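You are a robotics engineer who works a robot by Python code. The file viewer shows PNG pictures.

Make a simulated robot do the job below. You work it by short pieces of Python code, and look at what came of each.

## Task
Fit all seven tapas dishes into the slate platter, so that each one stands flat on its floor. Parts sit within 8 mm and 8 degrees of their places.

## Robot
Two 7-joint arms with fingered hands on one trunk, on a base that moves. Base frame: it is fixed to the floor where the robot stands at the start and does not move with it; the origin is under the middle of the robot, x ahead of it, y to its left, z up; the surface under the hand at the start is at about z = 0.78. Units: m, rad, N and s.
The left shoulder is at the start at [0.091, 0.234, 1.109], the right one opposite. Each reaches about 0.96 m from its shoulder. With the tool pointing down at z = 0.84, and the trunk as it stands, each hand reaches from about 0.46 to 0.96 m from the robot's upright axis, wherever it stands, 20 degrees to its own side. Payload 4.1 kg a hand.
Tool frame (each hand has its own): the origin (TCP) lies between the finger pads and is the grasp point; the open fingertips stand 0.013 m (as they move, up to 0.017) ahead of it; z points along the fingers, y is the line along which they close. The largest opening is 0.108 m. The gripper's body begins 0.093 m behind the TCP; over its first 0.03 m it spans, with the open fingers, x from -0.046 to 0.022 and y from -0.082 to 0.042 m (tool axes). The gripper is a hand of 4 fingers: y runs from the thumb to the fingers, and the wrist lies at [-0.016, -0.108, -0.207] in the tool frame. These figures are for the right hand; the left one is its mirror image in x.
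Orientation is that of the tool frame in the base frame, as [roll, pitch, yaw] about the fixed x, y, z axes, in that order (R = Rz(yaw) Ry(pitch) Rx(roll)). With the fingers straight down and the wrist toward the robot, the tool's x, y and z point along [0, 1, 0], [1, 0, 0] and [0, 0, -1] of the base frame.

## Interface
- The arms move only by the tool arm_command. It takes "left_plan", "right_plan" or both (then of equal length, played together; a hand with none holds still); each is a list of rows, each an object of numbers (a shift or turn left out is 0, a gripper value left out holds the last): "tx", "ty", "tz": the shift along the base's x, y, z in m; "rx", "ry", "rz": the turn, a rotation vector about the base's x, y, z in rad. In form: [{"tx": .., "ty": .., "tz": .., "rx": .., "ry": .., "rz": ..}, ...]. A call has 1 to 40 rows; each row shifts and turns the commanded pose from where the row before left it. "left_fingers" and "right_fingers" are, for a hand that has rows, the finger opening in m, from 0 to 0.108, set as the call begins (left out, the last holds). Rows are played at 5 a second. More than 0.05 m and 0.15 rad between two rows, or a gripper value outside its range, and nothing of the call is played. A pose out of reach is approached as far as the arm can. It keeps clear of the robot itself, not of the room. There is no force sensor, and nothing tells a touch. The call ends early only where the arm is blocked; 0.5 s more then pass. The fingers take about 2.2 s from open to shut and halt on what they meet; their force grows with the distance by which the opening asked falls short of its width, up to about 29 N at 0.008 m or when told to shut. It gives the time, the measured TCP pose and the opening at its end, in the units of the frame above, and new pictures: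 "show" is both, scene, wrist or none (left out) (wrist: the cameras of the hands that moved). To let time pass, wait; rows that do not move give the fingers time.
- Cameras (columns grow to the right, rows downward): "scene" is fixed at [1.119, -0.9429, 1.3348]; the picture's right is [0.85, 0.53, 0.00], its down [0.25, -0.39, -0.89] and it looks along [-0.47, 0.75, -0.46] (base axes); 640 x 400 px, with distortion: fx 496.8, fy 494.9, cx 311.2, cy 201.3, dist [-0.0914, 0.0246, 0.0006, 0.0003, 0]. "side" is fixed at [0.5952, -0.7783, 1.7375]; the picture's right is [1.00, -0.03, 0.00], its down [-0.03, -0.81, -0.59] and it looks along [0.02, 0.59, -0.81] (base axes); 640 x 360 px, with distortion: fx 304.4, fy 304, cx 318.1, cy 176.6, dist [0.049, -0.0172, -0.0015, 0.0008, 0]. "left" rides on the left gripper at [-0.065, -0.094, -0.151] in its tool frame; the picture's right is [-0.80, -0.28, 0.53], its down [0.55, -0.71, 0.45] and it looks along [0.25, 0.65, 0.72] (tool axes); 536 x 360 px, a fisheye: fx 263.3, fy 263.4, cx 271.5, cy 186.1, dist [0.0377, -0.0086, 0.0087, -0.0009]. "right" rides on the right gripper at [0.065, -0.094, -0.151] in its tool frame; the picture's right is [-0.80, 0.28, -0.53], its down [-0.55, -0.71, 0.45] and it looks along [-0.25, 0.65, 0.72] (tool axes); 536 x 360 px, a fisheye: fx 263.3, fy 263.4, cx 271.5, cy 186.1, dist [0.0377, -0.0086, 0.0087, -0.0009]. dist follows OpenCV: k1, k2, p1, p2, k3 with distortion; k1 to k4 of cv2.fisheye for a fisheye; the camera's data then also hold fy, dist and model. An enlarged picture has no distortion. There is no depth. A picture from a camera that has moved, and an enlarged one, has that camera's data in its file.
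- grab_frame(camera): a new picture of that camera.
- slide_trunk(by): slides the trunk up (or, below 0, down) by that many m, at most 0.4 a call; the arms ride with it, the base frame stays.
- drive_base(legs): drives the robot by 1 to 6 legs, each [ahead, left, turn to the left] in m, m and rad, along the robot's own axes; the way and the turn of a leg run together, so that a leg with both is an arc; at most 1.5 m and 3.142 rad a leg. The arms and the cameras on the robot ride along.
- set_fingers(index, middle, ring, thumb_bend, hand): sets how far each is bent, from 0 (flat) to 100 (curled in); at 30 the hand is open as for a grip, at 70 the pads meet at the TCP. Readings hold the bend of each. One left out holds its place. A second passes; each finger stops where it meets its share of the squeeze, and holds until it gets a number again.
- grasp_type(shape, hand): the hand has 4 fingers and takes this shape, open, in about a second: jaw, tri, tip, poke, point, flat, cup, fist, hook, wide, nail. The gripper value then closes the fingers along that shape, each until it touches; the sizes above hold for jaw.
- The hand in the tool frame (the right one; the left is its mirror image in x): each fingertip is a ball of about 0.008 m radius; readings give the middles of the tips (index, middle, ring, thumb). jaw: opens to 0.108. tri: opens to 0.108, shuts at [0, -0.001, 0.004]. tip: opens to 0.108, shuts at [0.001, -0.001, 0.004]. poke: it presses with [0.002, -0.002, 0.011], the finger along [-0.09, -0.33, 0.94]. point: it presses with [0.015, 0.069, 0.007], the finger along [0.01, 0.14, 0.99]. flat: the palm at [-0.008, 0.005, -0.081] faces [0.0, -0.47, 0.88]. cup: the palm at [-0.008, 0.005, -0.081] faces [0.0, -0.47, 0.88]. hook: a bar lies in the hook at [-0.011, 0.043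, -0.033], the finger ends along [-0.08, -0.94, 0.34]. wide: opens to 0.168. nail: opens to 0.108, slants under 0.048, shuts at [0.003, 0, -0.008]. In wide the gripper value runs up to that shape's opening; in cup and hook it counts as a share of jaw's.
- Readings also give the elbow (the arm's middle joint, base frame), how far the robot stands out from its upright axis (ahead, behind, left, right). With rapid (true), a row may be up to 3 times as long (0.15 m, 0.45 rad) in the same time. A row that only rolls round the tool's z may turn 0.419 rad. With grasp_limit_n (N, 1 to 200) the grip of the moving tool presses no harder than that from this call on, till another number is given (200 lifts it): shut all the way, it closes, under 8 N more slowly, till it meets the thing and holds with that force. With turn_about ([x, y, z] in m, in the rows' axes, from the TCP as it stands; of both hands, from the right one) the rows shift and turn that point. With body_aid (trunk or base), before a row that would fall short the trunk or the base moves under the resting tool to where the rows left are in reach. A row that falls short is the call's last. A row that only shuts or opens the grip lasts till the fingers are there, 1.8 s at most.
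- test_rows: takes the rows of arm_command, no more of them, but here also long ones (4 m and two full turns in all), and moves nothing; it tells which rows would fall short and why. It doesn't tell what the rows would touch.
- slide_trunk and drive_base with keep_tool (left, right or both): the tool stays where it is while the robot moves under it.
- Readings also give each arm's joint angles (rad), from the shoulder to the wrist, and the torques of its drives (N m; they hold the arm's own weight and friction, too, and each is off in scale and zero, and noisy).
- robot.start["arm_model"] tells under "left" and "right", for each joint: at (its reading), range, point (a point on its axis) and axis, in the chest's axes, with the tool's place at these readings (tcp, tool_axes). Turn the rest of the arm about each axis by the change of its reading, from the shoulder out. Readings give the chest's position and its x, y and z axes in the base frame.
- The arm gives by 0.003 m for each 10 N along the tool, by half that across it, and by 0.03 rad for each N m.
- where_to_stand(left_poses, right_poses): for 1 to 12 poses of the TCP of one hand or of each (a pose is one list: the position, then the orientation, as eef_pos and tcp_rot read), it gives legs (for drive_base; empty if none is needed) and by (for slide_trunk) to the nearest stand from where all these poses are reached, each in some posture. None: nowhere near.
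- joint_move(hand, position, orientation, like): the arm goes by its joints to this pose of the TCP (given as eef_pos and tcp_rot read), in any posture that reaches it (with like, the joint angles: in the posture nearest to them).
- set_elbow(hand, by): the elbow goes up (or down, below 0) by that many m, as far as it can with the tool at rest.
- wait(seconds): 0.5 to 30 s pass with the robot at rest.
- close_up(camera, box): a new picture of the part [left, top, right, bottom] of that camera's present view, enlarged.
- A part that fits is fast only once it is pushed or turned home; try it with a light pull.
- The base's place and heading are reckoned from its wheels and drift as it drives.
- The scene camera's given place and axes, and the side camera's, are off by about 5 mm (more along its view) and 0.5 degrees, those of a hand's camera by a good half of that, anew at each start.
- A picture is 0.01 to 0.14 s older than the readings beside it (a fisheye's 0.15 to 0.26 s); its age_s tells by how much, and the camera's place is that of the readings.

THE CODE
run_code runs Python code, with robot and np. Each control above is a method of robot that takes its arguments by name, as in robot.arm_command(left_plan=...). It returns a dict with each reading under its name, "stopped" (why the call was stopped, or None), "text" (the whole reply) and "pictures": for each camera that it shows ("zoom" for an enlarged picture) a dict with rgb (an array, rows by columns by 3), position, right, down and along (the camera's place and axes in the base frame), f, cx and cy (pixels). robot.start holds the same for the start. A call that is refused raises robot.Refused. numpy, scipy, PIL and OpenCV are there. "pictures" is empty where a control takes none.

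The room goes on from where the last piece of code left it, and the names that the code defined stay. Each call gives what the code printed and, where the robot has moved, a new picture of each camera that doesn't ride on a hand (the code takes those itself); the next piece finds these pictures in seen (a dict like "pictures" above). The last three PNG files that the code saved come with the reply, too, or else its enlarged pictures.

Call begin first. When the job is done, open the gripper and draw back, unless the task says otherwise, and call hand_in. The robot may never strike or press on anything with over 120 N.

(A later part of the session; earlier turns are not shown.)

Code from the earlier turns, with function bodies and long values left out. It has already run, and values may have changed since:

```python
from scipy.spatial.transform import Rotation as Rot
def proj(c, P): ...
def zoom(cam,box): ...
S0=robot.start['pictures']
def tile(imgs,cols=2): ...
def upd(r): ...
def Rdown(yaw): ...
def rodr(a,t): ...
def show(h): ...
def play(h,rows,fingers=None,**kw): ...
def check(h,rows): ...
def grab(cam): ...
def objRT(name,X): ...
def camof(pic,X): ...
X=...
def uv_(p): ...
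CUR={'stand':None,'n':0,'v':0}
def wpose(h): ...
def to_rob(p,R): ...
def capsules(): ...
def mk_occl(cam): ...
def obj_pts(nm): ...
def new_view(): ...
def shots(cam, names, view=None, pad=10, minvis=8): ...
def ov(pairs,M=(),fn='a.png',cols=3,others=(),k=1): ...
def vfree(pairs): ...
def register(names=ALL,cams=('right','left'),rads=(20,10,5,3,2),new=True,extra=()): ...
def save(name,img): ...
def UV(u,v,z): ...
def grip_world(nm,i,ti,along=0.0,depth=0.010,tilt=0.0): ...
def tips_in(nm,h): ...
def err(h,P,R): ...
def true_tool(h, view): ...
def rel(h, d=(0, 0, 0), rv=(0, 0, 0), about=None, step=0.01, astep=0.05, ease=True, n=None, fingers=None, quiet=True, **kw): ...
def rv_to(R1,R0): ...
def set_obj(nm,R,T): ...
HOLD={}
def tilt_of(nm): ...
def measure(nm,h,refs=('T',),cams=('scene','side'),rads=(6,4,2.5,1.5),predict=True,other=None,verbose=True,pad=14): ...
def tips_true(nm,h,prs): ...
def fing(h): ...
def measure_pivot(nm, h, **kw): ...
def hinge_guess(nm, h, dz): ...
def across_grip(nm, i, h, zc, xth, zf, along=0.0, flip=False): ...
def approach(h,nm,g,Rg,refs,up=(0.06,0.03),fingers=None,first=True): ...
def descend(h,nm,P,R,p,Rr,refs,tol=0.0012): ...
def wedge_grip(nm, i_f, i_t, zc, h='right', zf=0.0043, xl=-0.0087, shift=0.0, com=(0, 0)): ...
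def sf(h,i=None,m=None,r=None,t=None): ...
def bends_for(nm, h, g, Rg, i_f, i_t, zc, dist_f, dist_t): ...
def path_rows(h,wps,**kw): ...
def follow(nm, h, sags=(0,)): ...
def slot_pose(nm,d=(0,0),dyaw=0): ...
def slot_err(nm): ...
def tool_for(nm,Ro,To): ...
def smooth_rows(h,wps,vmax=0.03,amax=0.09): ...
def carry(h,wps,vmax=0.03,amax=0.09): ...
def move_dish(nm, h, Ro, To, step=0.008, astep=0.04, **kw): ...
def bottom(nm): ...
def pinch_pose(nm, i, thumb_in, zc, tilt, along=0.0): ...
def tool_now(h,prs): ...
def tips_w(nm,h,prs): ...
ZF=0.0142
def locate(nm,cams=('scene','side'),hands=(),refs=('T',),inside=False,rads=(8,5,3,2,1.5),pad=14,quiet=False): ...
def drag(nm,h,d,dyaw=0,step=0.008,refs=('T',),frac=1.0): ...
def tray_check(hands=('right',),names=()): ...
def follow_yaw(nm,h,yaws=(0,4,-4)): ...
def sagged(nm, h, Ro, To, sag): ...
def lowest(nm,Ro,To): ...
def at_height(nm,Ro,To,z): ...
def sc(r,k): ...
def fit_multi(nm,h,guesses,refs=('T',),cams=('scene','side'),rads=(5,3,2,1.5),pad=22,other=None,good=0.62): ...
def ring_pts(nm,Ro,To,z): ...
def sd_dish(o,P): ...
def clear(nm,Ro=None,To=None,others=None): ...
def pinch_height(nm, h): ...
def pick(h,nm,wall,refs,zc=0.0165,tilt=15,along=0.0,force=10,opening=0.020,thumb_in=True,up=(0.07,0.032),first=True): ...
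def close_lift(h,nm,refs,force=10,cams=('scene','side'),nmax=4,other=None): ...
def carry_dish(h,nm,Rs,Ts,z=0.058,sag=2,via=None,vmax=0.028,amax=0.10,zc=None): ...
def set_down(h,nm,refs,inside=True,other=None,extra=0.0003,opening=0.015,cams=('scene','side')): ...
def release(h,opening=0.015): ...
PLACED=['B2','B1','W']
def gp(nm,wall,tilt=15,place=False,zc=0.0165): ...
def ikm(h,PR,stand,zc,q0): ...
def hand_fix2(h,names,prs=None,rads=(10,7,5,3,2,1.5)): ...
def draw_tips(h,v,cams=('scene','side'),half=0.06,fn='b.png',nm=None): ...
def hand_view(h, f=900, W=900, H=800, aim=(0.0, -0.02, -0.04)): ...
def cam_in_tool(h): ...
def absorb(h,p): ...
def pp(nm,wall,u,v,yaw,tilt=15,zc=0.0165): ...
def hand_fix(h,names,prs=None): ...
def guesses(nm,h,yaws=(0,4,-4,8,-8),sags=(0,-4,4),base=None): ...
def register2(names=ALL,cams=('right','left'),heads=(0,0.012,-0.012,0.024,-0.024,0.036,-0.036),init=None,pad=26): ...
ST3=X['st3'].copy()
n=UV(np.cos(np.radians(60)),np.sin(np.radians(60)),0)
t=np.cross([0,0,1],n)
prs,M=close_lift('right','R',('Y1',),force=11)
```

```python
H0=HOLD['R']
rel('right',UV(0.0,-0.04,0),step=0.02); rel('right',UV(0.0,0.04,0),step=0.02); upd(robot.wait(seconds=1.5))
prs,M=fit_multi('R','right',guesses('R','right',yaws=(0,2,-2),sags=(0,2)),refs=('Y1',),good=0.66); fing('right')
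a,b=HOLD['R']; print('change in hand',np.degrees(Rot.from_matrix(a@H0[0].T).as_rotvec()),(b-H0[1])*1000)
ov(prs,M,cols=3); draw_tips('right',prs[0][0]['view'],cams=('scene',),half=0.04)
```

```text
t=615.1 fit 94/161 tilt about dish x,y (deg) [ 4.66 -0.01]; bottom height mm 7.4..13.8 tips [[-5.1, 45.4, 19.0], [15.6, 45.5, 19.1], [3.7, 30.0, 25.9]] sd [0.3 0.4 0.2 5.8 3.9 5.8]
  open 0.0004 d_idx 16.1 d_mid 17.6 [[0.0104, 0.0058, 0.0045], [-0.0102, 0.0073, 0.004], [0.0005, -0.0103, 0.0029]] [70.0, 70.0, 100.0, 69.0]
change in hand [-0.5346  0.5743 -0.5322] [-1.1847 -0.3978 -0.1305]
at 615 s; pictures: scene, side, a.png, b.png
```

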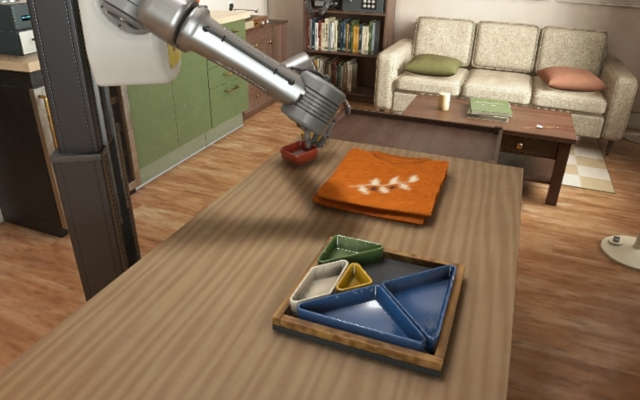

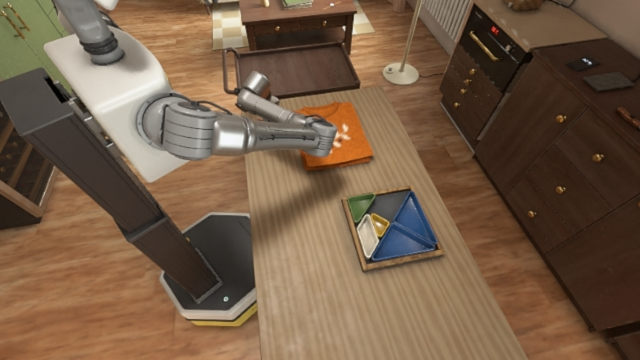

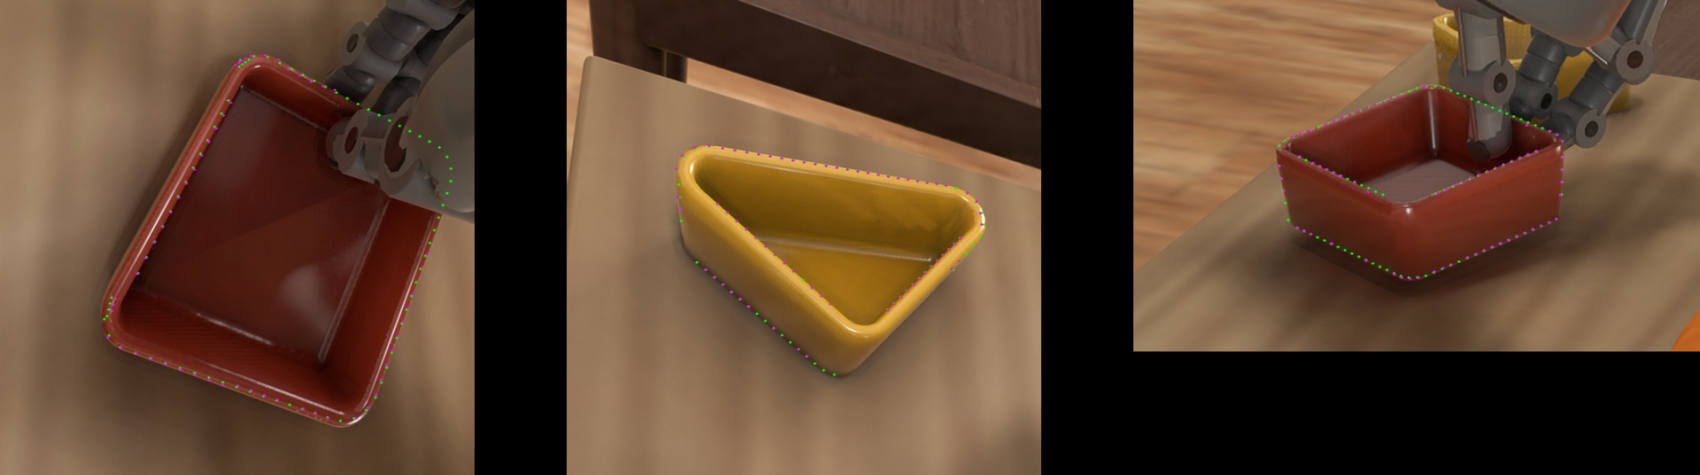

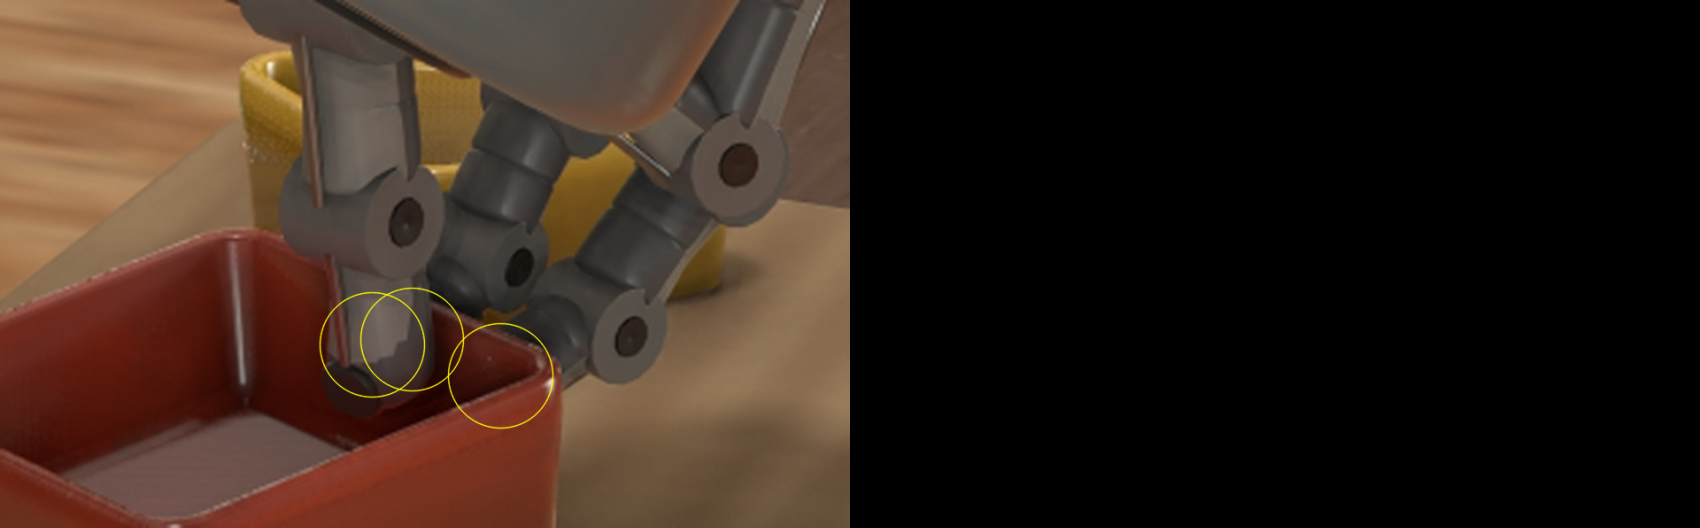

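```python
for d in [(0,0),(-0.0005,-0.0005),(-0.001,-0.001),(-0.001,-0.002)]:
    print(d,clear('R',*slot_pose('R',d)))
Rs,Ts=slot_pose('R',(0.0,0.0))
ok=carry_dish('right','R',Rs,Ts,z=0.062,sag=1,vmax=0.022,via=[(UV(0.70,-0.10,0),-5)],zc=0.064)
print(ok)
if ok:
    X['st3'][:]=ST3
    p,Rr,prs,M=hand_fix2('right',['T','B1','W','G','Y2']); absorb('right',p)
    prs,M=fit_multi('R','right',guesses('R','right',yaws=(0,3,-3),sags=(0,3,-3),base=at_height('R',Rs,Ts,0.063)),refs=('T','G','W'),good=0.62)
    print(slot_err('R'),clear('R')); fing('right')
    ov(prs,M,cols=3)
```

```text
(0, 0) {'B2': (7.0, 5.2), 'B1': (16.1, 13.5), 'W': (22.9, 21.0), 'G': (6.4, 4.6), 'Y2': (7.9, 6.1), 'left': (9.5, 8.3)}
(-0.0005, -0.0005) {'B2': (7.0, 5.2), 'B1': (15.6, 13.0), 'W': (22.2, 20.3), 'G': (6.4, 4.6), 'Y2': (7.2, 5.4), 'left': (10.0, 8.8)}
(-0.001, -0.001) {'B2': (7.0, 5.2), 'B1': (15.1, 12.6), 'W': (21.5, 19.6), 'G': (6.4, 4.6), 'Y2': (6.5, 4.7), 'left': (10.5, 9.3)}
(-0.001, -0.002) {'B2': (6.3, 4.5), 'B1': (14.1, 11.6), 'W': (20.8, 18.9), 'G': (7.1, 5.3), 'Y2': (5.8, 4.0), 'left': (11.5, 10.3)}
right pos [ 0.8726 -0.2065  0.8704] yaw 51.69 zaxis [-0.1879 -0.2531 -0.949 ] open 0.0015 q [ 0.75  1.49 -1.19  1.8   1.31 -0.8   0.42] elb [0.669, -0.4952, 1.2451] t 624.3
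True
  hand fix mm [0.3982 2.3376 0.9206] deg [ 0.0794 -0.0545  0.0503] [('B1', 10, 16, 0.8), ('G', 79, 91, 0.12), ('Y2', 35, 48, 0.21)]
  absorbed [0.3982 2.3376 0.9206] rest [ 0. -0.  0.]
  t=624.3 fit 105/161 tilt about dish x,y (deg) [-0.01 -0.51]; bottom height mm 63.7..64.4 tips [[-5.2, 45.9, 18.6], [14.8, 47.0, 19.5], [3.5, 31.1, 26.1]] sd [0.2 0.2 0.2 4.7 5.2 4.6]
[ 0.3435  1.635  50.4091 -1.4969] {'B2': (7.3, 5.7), 'B1': (17.7, 15.4), 'W': (24.9, 23.2), 'G': (4.9, 2.8), 'Y2': (9.4, 7.6), 'left': (7.8, 6.5)}
  open 0.0015 d_idx 16.1 d_mid 17.6 [[0.0097, 0.0058, 0.0055], [-0.0102, 0.0073, 0.004], [0.0005, -0.0103, 0.0029]] [70.0, 70.0, 100.0, 68.0]
at 624 s; pictures: scene, side, a.png
```

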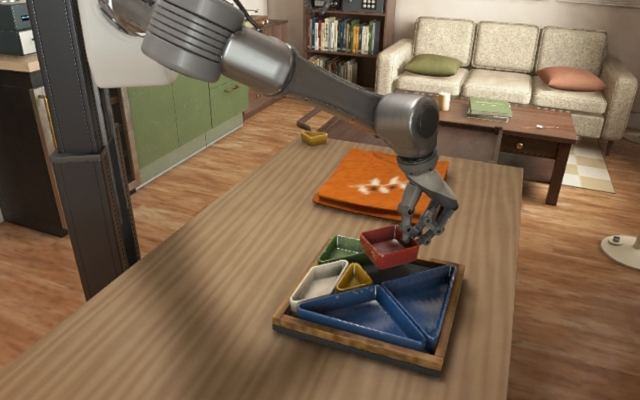

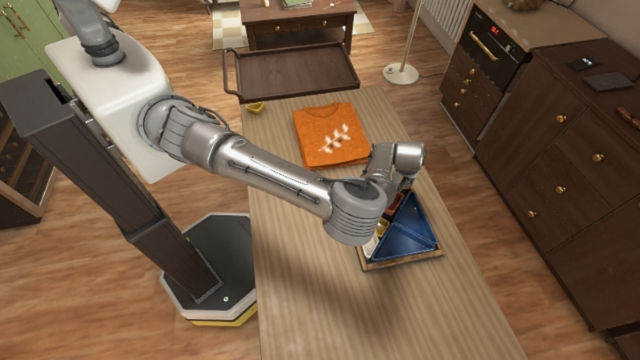

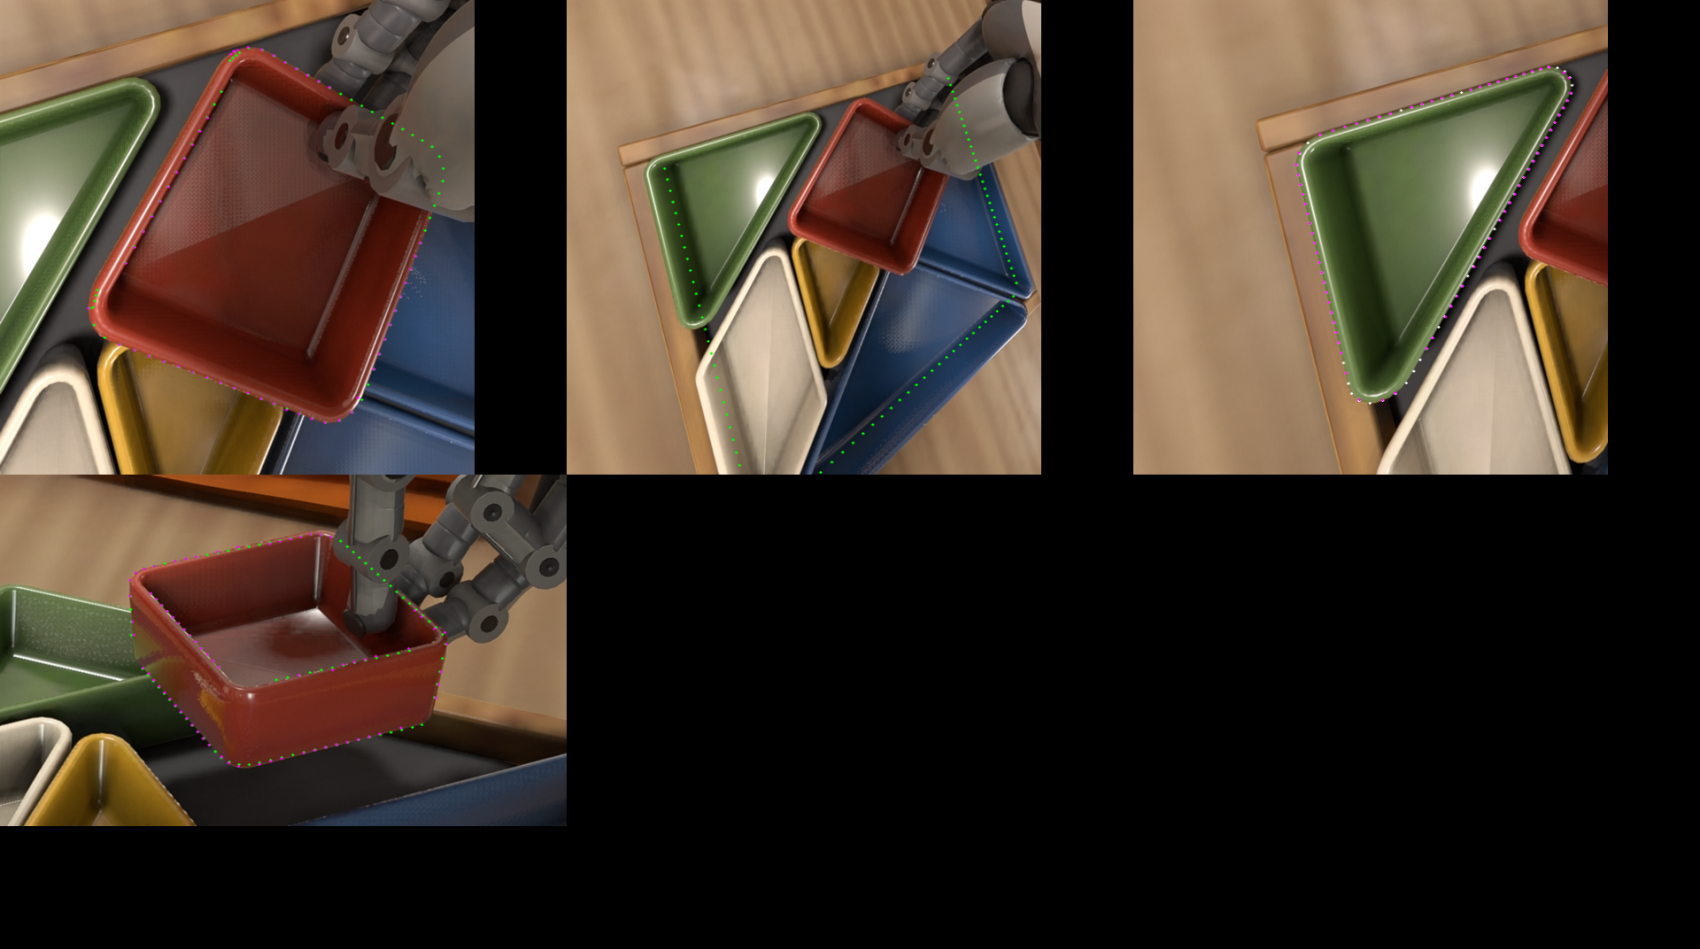

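```python
LPARK=(UV(0.30,0.50,1.15),45)
rows=smooth_rows('left',[(UV(0.62,0.25,1.10),Rdown(0)),(UV(0.74,-0.02,0.98),Rdown(-45))],0.04,0.12); ok,t=check('left',rows); print(len(rows),ok,t[:300])
if ok: play('left',rows); show('left')
Rs,Ts=slot_pose('R',(-0.0005,-0.0008))
Ro,To=at_height('R',Rs,Ts,0.051)
move_dish('R','right',Ro,To,step=0.005); upd(robot.wait(seconds=0.5))
p,Rr,prsL,M=hand_fix2('left',['T','B1','B2','W','G'])
prs,M=fit_multi('R','right',guesses('R','right',yaws=(0,2,-2),sags=(0,2,-2)),refs=('G','W','B2'),good=0.62,other='left')
print(slot_err('R'),clear('R')); fing('right')
ov([p for p in prs if p[1]=='R'],M,cols=3); save('b.png',CUR['g_left']['rgb'])
```

```text
23 True every row is in reach
left fingertips at the last pose, as now bent (base frame): [[0.731, 0.091, 0.975], [0.744, 0.103, 0.975], [0.74, 0.132, 1.038], [0.714, 0.12, 0.975]]
left pos [0.7265 0.1073 0.9787] yaw -44.51 zaxis [ 0.004  -0.0082 -1.    ] open 0.0161 q [ 1.31  0.23 -1.08  1.29  1.44 -1.05 -0.31] elb [0.3219, 0.2752, 1.1737] t 630.1
  hand fix mm [-0.2043  0.19   -0.8839] deg [-0.0151 -0.0371 -0.1228] [('T', 29, 90, 0.23), ('B1', 30, 72, 0.7), ('B2', 27, 55, 0.21), ('W', 62, 85, 0.12), ('G', 64, 86, 0.25)]
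  t=633.0 fit 147/227 tilt about dish x,y (deg) [2.2  1.19]; bottom height mm 47.5..51.9 tips [[-2.7, 44.3, 18.4], [15.7, 44.2, 18.7], [6.0, 28.9, 25.6]] sd [0.2 0.1 0.1 3.4 3.7 3.9]
[ 0.4035  0.6106 36.0231 -0.5505] {'B2': (7.0, 4.6), 'B1': (16.7, 13.0), 'W': (23.9, 20.9), 'G': (6.2, 4.9), 'Y2': (8.7, 5.8), 'left': (9.0, 8.3)}
  open 0.0011 d_idx 16.7 d_mid 17.1 [[0.0097, 0.0064, 0.004], [-0.0087, 0.0068, 0.004], [0.0005, -0.0103, 0.0029]] [70.0, 70.0, 100.0, 69.0]
at 633 s; pictures: scene, side, a.png, b.png
```

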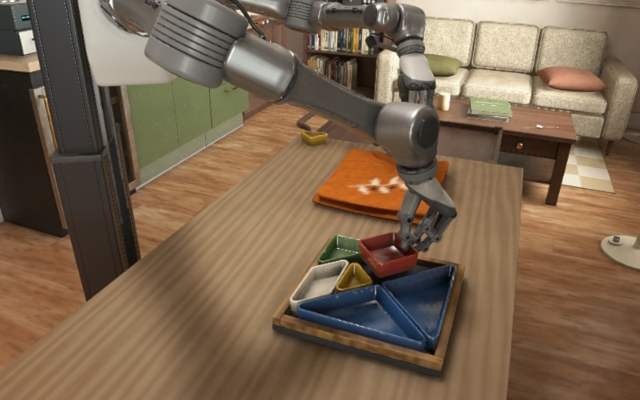

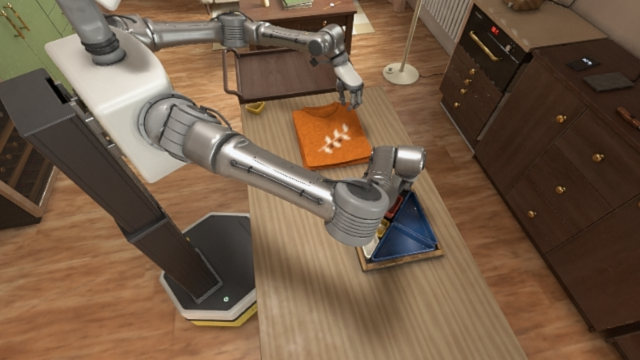

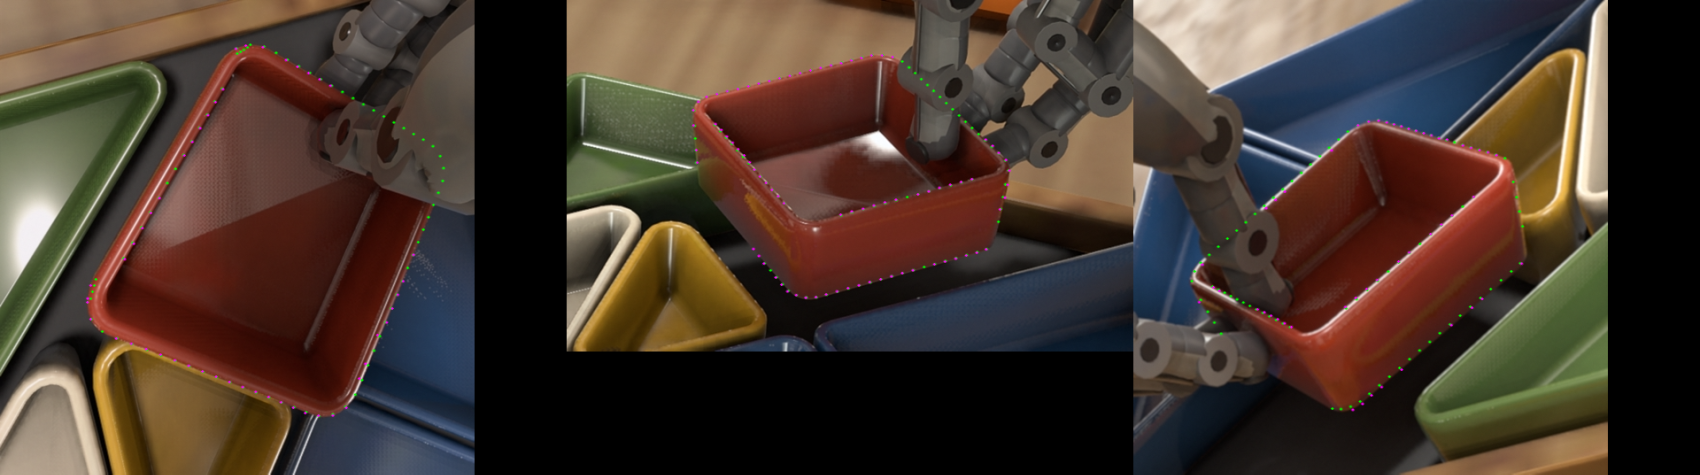

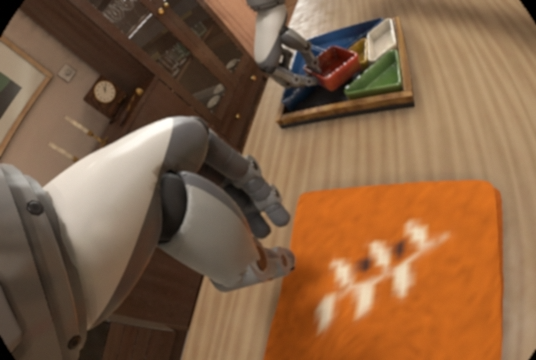

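```python
Rs,Ts=slot_pose('R',(-0.0005,-0.0008))
Ro,To=at_height('R',*sagged('R','right',Rs,Ts,2.0),0.025)
move_dish('R','right',Ro,To,step=0.006); upd(robot.wait(seconds=0.5))
prs,M=fit_multi('R','right',guesses('R','right',yaws=(0,2,-2),sags=(0,2,-2)),refs=('G','W','B2'),good=0.62,other='left')
print(slot_err('R'),clear('R')); fing('right')
def look(P,cams=('scene','left'),half=0.05):
    ims=[]
    for c in cams:
        wrist=c in('left','right'); g=dict(grab(c)) if wrist else dict(S0[c]); g['cam']=c
        if wrist: g['stand']=CUR['stand']
        cc=camof(g,X); uv=proj(cc,np.array([P]))[0]; w=half*g['f']/np.linalg.norm(P-cc['position'])
        H,W=g['rgb'].shape[:2]; ims.append(zoom(c,[max(0,uv[0]-w*1.4),max(0,uv[1]-w),min(W,uv[0]+w*1.4),min(H,uv[1]+w)])['rgb'])
    return ims
p,R_=wpose('right'); save('a.png',tile(look(p+R_[:,1]*0.02),2))
```

```text
t=635.2 fit 111/178 tilt about dish x,y (deg) [2.15 0.54]; bottom height mm 24.9..28.5 tips [[-4.9, 46.2, 20.5], [15.1, 46.8, 20.9], [3.9, 30.9, 27.7]] sd [0.2 0.1 0.1 3.8 4.7 4.2]
[-0.2432  0.6397 13.0856 -0.9416] {'B2': (7.3, 5.2), 'B1': (16.7, 13.3), 'W': (23.6, 20.7), 'G': (5.5, 3.9), 'Y2': (8.3, 5.5), 'left': (8.9, 8.1)}
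  open 0.0009 d_idx 16.7 d_mid 17.5 [[0.0097, 0.0064, 0.004], [-0.0103, 0.0072, 0.0038], [0.0005, -0.0103, 0.0029]] [70.0, 70.0, 100.0, 69.0]
at 635 s; pictures: scene, side, a.png
```

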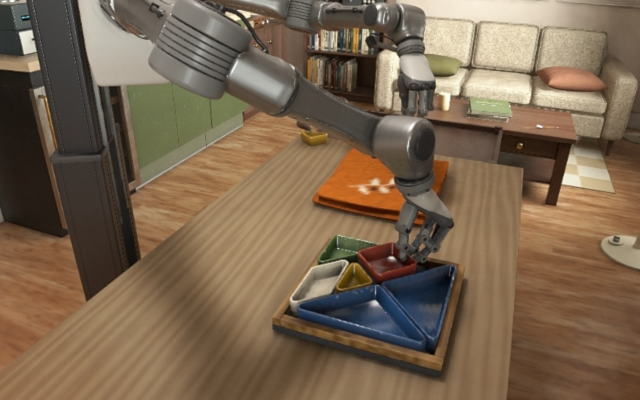

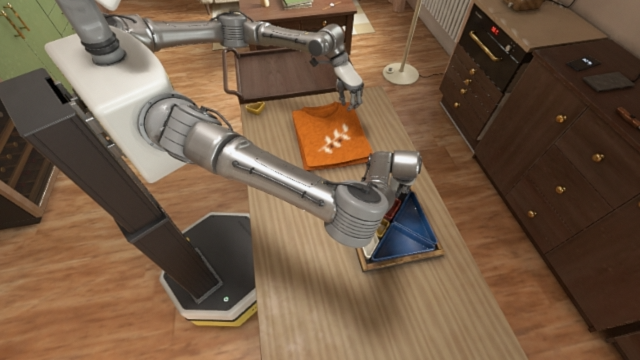

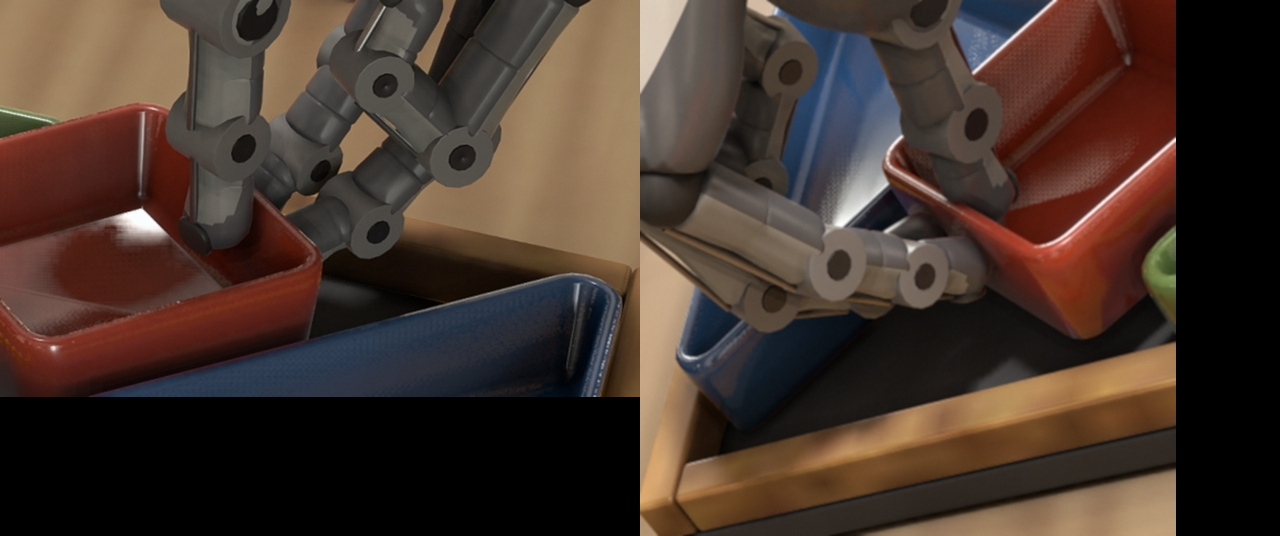

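```python
Rs,Ts=slot_pose('R',(-0.0012,-0.0016))
Ro,To=at_height('R',*sagged('R','right',Rs,Ts,1.2),0.016)
move_dish('R','right',Ro,To,step=0.004); upd(robot.wait(seconds=0.5))
prs,M=fit_multi('R','right',guesses('R','right',yaws=(0,2,-2),sags=(0,2,-2)),refs=('G','W','B2'),good=0.62,other='left')
print(slot_err('R'),clear('R')); fing('right')
p,R_=wpose('right'); save('a.png',tile(look(p+R_[:,1]*0.02),2)); ov([p for p in prs if p[1]=='R'],M,cols=3,fn='b.png')
```

```text
t=637.2 fit 113/171 tilt about dish x,y (deg) [ 1.24 -1.  ]; bottom height mm 15.4..18.3 tips [[-4.7, 45.9, 20.0], [15.3, 46.5, 20.2], [4.2, 30.6, 27.0]] sd [0.2 0.1 0.2 4.  4.5 4. ]
[-0.5878 -1.3477  3.1964 -0.0062] {'B2': (6.5, 5.2), 'B1': (14.7, 12.1), 'W': (21.6, 19.0), 'G': (6.9, 4.6), 'Y2': (6.5, 4.1), 'left': (10.8, 9.7)}
  open 0.0013 d_idx 16.7 d_mid 17.5 [[0.0097, 0.0064, 0.004], [-0.0103, 0.0072, 0.0038], [0.0005, -0.0103, 0.0029]] [70.0, 70.0, 100.0, 69.0]
at 637 s; pictures: scene, side, a.png, b.png
```

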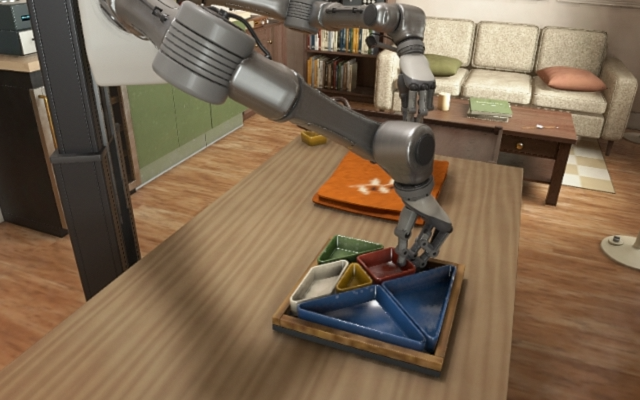

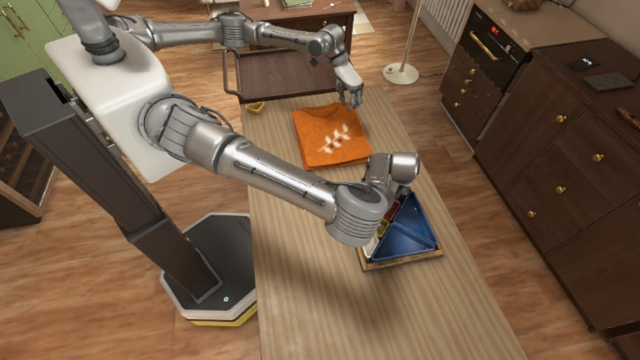

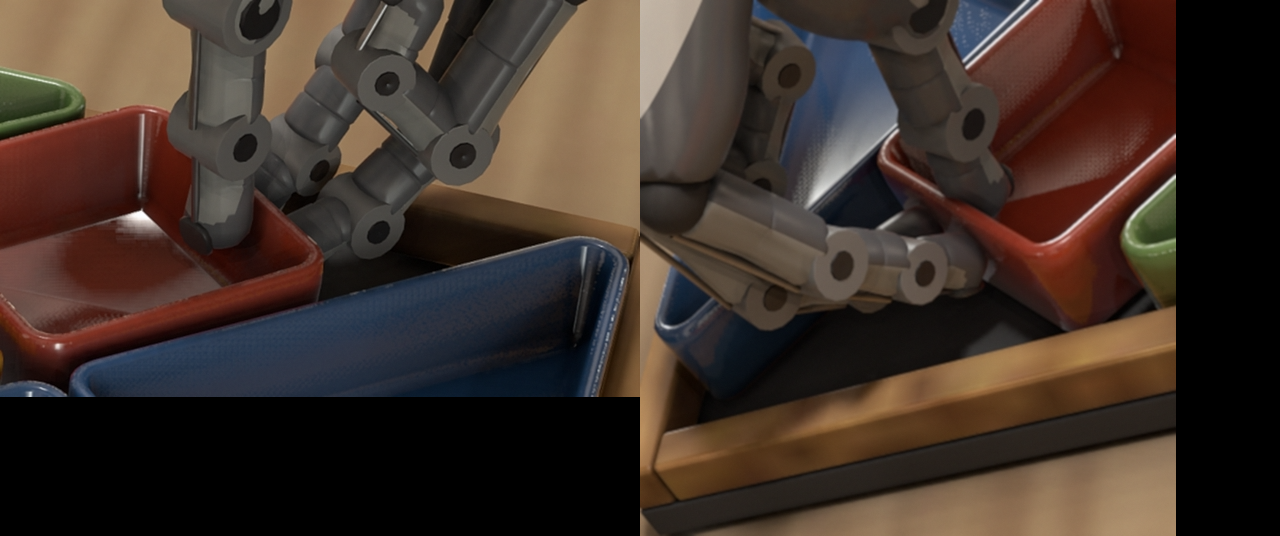

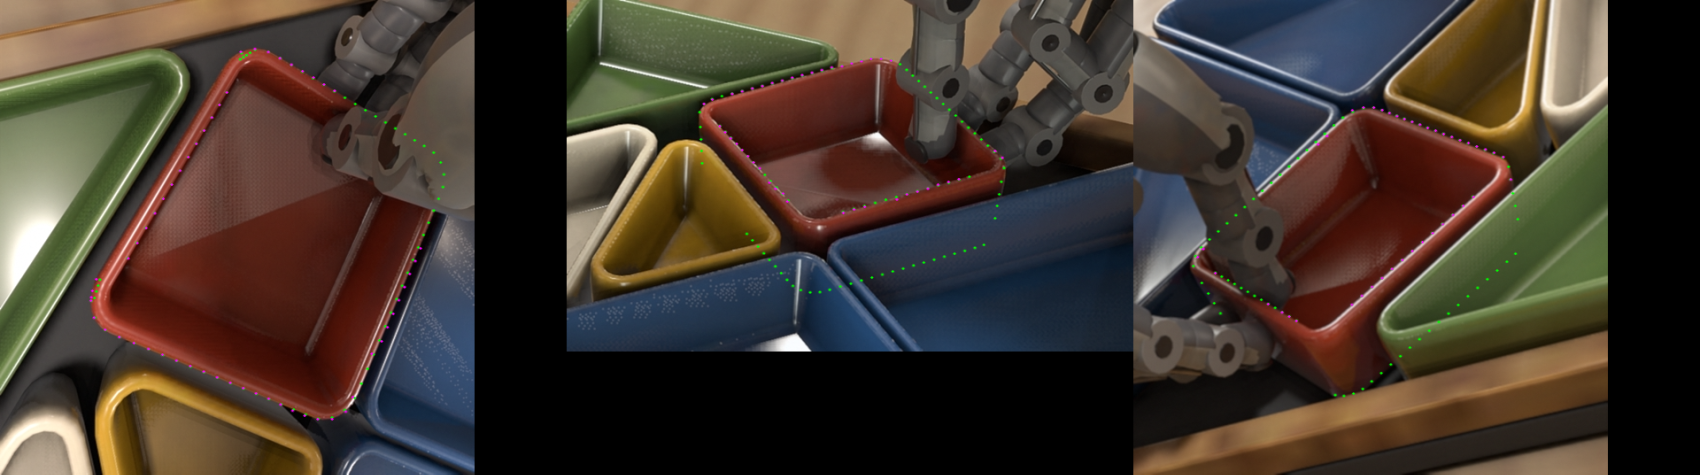

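```python
ph=pinch_height('R','right')-ZF; print(ph)
rel('right',UV(-0.0009,-0.0009,-0.001),step=0.002)
rel('right',[0,0,-(ph-0.001+0.0002)],step=0.002); upd(robot.wait(seconds=0.5))
set_obj('R',*slot_pose('R',(-0.0015,-0.002)))
prs,M=locate('R',hands=['right','left'],refs=('G','W','B2','Y2'),inside=True,rads=(4,3,2,1.5)); print(clear('R')); fing('right')
ov([p for p in prs if p[1]=='R'],M,cols=3,fn='b.png')
```

```text
0.0036237495641690994
  R z 14.4 [('scene', 'R', '45/54', 0.2), ('right', 'R', '51/64', 0.25), ('right', 'G', '72/91', 0.09), ('right', 'B2', '32/36', 0.04), ('right', 'Y2', '17/18', 0.4), ('left', 'R', '36/52', 0.1), ('left', 'G', '69/86', 0.3), ('left', 'W', '71/85', 0.09), ('left', 'B2', '19/30', 0.42), ('left', 'Y2', '44/56', 0.1)] slot [-1.949  -2.3681  0.771   0.4512]
{'B2': (6.5, 4.7), 'B1': (13.8, 11.2), 'W': (19.7, 17.8), 'G': (6.6, 4.7), 'Y2': (4.7, 2.9), 'left': (11.8, 10.7)}
  open 0.0016 d_idx 16.7 d_mid 17.5 [[0.0097, 0.0064, 0.004], [-0.0103, 0.0072, 0.0038], [0.0005, -0.0103, 0.0029]] [70.0, 70.0, 100.0, 69.0]
at 640 s; pictures: scene, side, b.png
```

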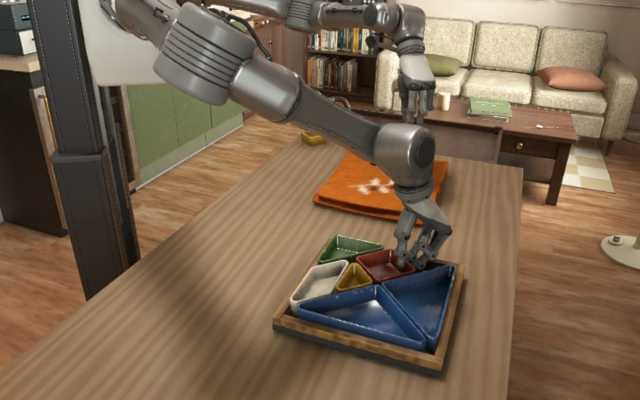

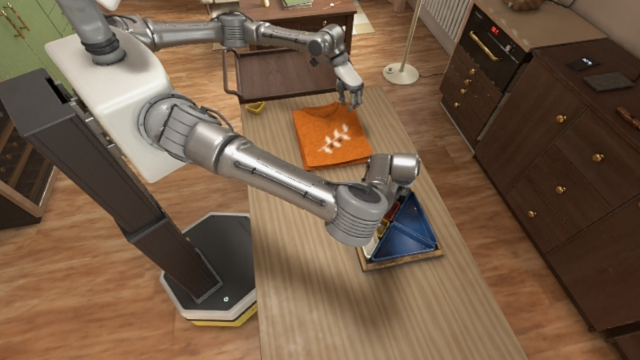

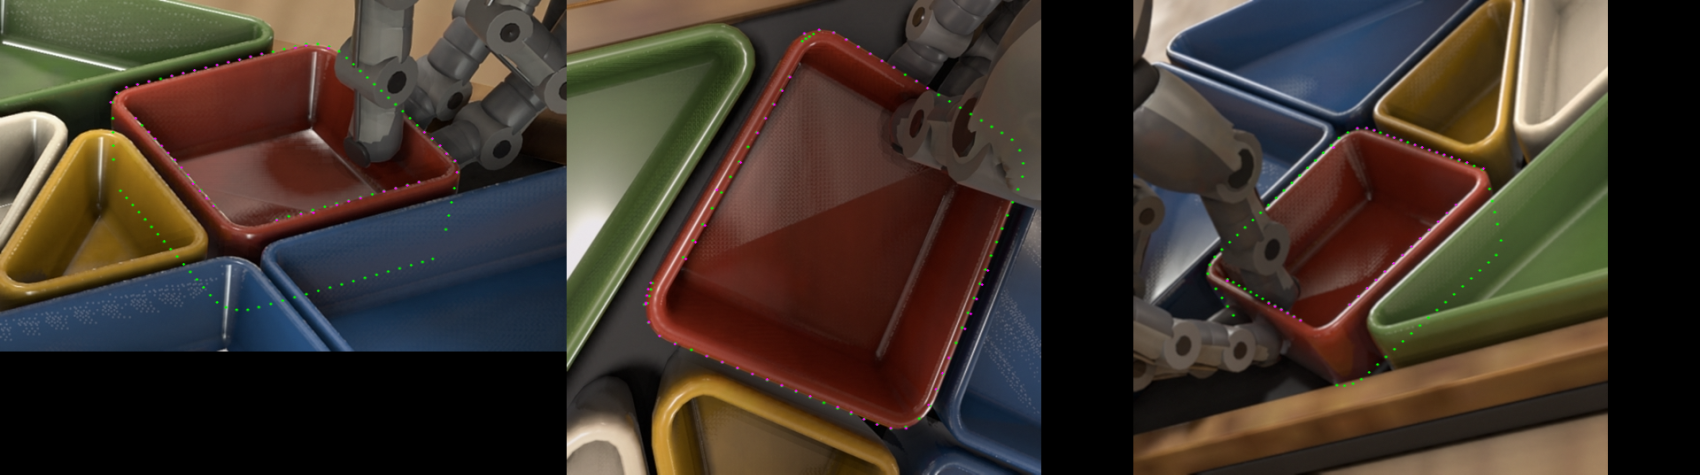

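```python
release('right',0.013)
p,R_=wpose('right'); ims=look(p+R_[:,1]*0.02)
rel('right',[0,0,0.032],step=0.008); rel('right',[0,0,0.07],step=0.02); show('right')
PLACED.append('R'); HOLD.pop('R',None)
prs,M=tray_check(('right','left'),['B2','B1','W','G','Y2','R'])
for d in [(0,0),(0,-0.001),(0.0,-0.0015),(0,-0.002)]: print(d,clear('Y1',*slot_pose('Y1',d)))
save('a.png',tile(ims,2)); save('b.png',tile([p['rgb'] for p,n in prs if n=='T'],2))
```

```text
open 0.0116 d_idx 29.0 d_mid 28.6 [[0.0096, 0.0144, 0.0052], [-0.0102, 0.014, 0.0048], [0.0003, -0.0146, 0.0027]] [65.0, 66.0, 95.0, 65.0]
right pos [ 0.8704 -0.2105  0.9223] yaw 54.13 zaxis [-0.177  -0.292  -0.9399] open 0.0116 q [ 0.79  1.55 -1.14  1.86  1.38 -0.91  0.35] elb [0.6636, -0.5049, 1.2721] t 644.7
platter moved mm,mrad [0.0221 0.0054 1.0471]
  B2 [ 1.6891 -1.715   0.7163 -0.2352] [('scene', '118/157', 0.21), ('side', '72/110', 0.22), ('right', '32/35', 0.05), ('left', '68/85', 0.29)]
  B1 [ 1.3209 -1.2419  0.2079 -0.7392] [('scene', '76/82', 0.14), ('side', '51/65', 0.26), ('right', '50/61', 0.15), ('left', '61/103', 0.15)]
  W [-1.4253 -2.7494  0.6092  0.105 ] [('scene', '77/79', 0.09), ('side', '14/21', 0.27), ('right', '35/39', 0.21), ('left', '75/78', 0.05)]
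  G [-1.863   1.2247  0.6126 -0.2467] [('scene', '81/84', 0.05), ('right', '81/91', 0.07), ('left', '68/87', 0.18)]
  Y2 [-2.527  -3.5232  1.0061 -1.2677] [('scene', '51/60', 0.15), ('right', '52/56', 0.29), ('left', '50/56', 0.08)]
  R [-2.1283 -3.3294  0.8731  0.3961] [('scene', '54/64', 0.26), ('side', '9/10', 0.05), ('right', '59/73', 0.12), ('left', '37/69', 0.19)]
(0, 0) {'B2': (6.9, 5.1), 'B1': (91.8, 89.7), 'W': (109.6, 107.2), 'G': (40.7, 36.3), 'Y2': (92.9, 91.0), 'R': (8.0, 6.2), 'far': (22.6, 20.6), 'left': (3.9, 3.0)}
(0, -0.001) {'B2': (6.2, 4.4), 'B1': (91.0, 88.8), 'W': (109.0, 106.6), 'G': (40.7, 36.3), 'Y2': (92.2, 90.3), 'R': (7.3, 5.5), 'far': (22.6, 20.6), 'left': (4.9, 4.0)}
(0.0, -0.0015) {'B2': (5.9, 4.0), 'B1': (90.6, 88.4), 'W': (108.7, 106.3), 'G': (40.7, 36.3), 'Y2': (91.9, 90.0), 'R': (6.9, 5.1), 'far': (22.6, 20.6), 'left': (5.4, 4.5)}
(0, -0.002) {'B2': (5.5, 3.7), 'B1': (90.1, 88.0), 'W': (108.4, 106.0), 'G': (40.8, 36.3), 'Y2': (91.6, 89.7), 'R': (6.6, 4.8), 'far': (22.6, 20.6), 'left': (5.9, 5.0)}
at 645 s; pictures: scene, side, a.png, b.png
```

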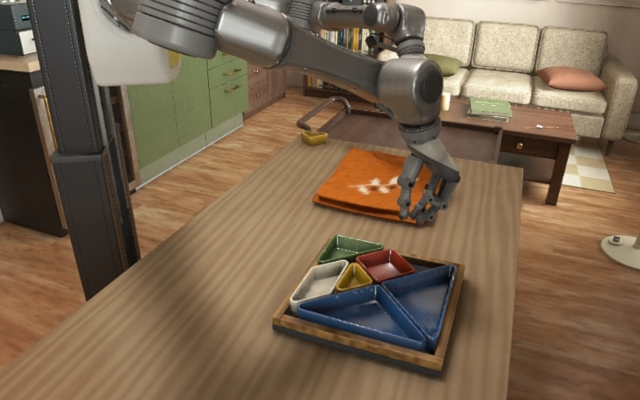

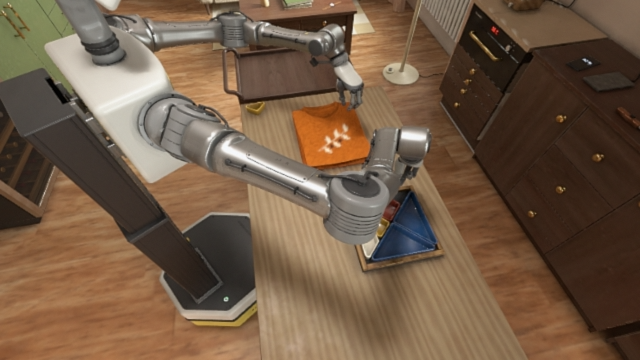

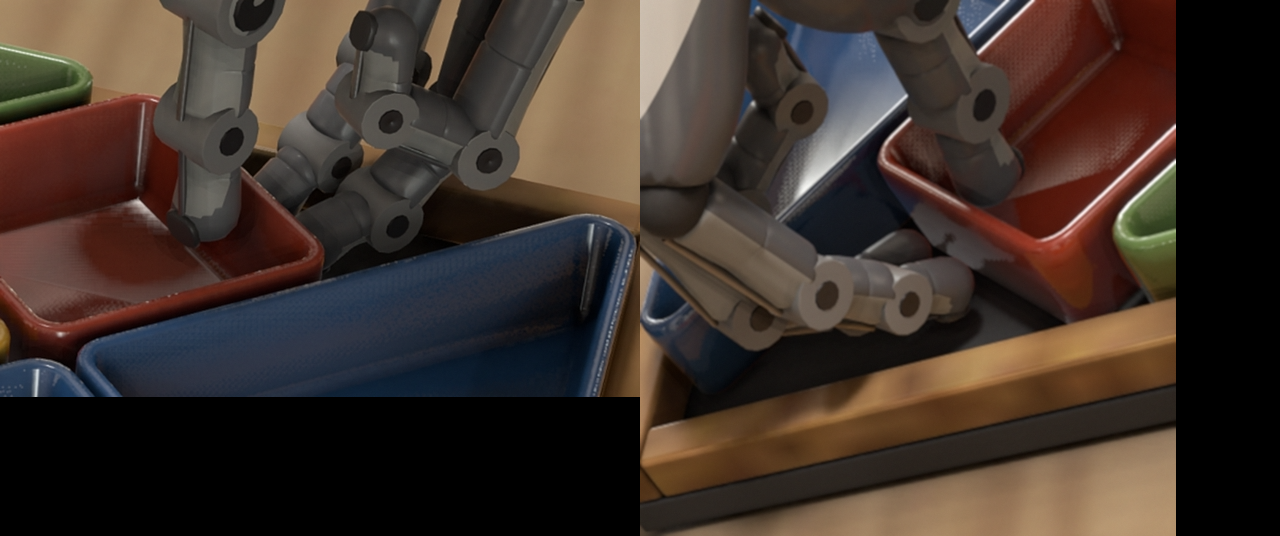

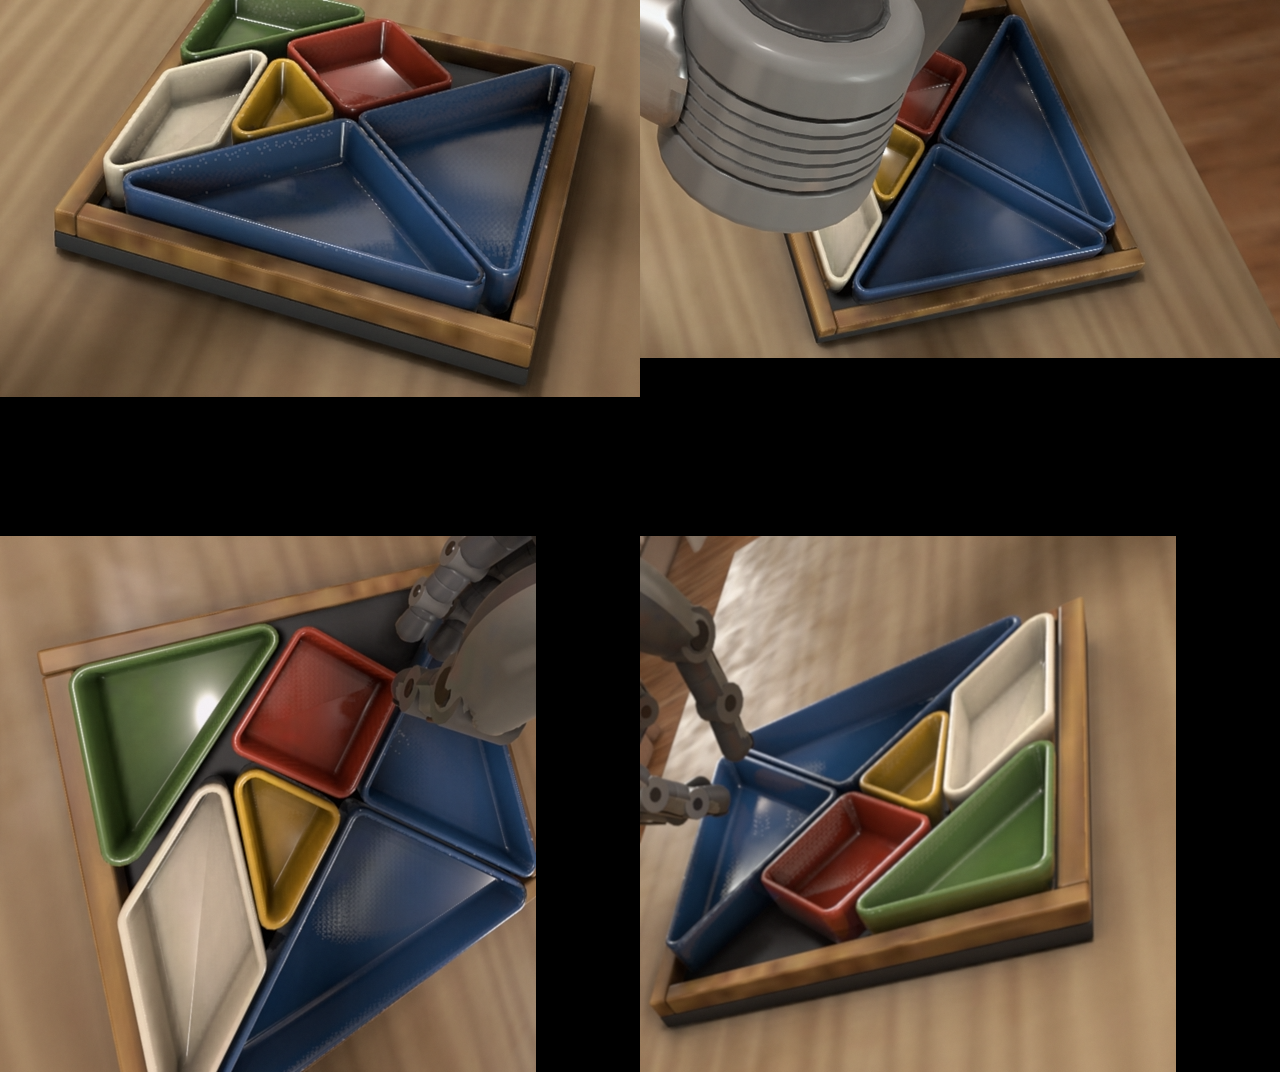

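```python
def tri2(obs):
    A=np.zeros((3,3)); b=np.zeros(3)
    for c,(x,y) in obs.items():
        g=dict(S0[c]); g['cam']=c; cc=camof(g,X)
        from scipy.optimize import least_squares
        f=lambda a: proj(cc,np.array([cc['position']+cc['along']+a[0]*cc['right']+a[1]*cc['down']]))[0]-[x,y]
        a=least_squares(f,[0,0]).x; d=cc['along']+a[0]*cc['right']+a[1]*cc['down']; d/=np.linalg.norm(d); Pm=np.eye(3)-np.outer(d,d); A+=Pm; b+=Pm@cc['position']
    return np.linalg.solve(A,b)
print('handle corner',uv_(tri2({'scene':(299,124),'side':(226,91)})))
rows=smooth_rows('left',[(UV(0.62,0.25,1.12),Rdown(0)),(LPARK[0],Rdown(LPARK[1]))],0.04,0.12); ok,t=check('left',rows); print(len(rows),ok)
if ok: play('left',rows); show('left')
X['st3'][:]=ST3
g,Rg=pinch_pose('Y1',0,True,0.025,7,0.0); Ro,To=objRT('Y1',X); P,R=Ro@g+To,Ro@Rg
print(uv_(P))
rows=smooth_rows('right',[(UV(0.70,-0.05,0.95),rodr([0,0,1],np.radians(-22))@R),(P+[0,0,0.11],R)],0.035,0.1); ok,t=check('right',rows); print(len(rows),ok,t[:400])
if ok: play('right',rows,fingers=0.020); show('right')
```

```text
handle corner [0.2611 0.4378 0.7628]
24 True
left pos [0.1994 0.5398 1.1489] yaw 45.62 zaxis [ 0.0025  0.0012 -1.    ] open 0.0161 q [ 0.68  1.9  -0.68  2.19  1.35 -0.9   0.86] elb [-0.2074, 0.3326, 1.3825] t 650.3
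[0.392  0.2634 0.8072]
27 True every row is in reach
right fingertips at the last pose, as now bent (base frame): [[0.322, 0.334, 0.908], [0.341, 0.34, 0.909], [0.361, 0.332, 0.975], [0.34, 0.31, 0.913]]
right pos [0.3348 0.3239 0.9152] yaw 107.63 zaxis [ 0.0432 -0.1094 -0.9931] open 0.0187 q [ 1.23  0.16 -1.36  1.7   0.88 -1.13  0.66] elb [0.5725, -0.0344, 1.1302] t 656.9
at 657 s; pictures: scene, side
```

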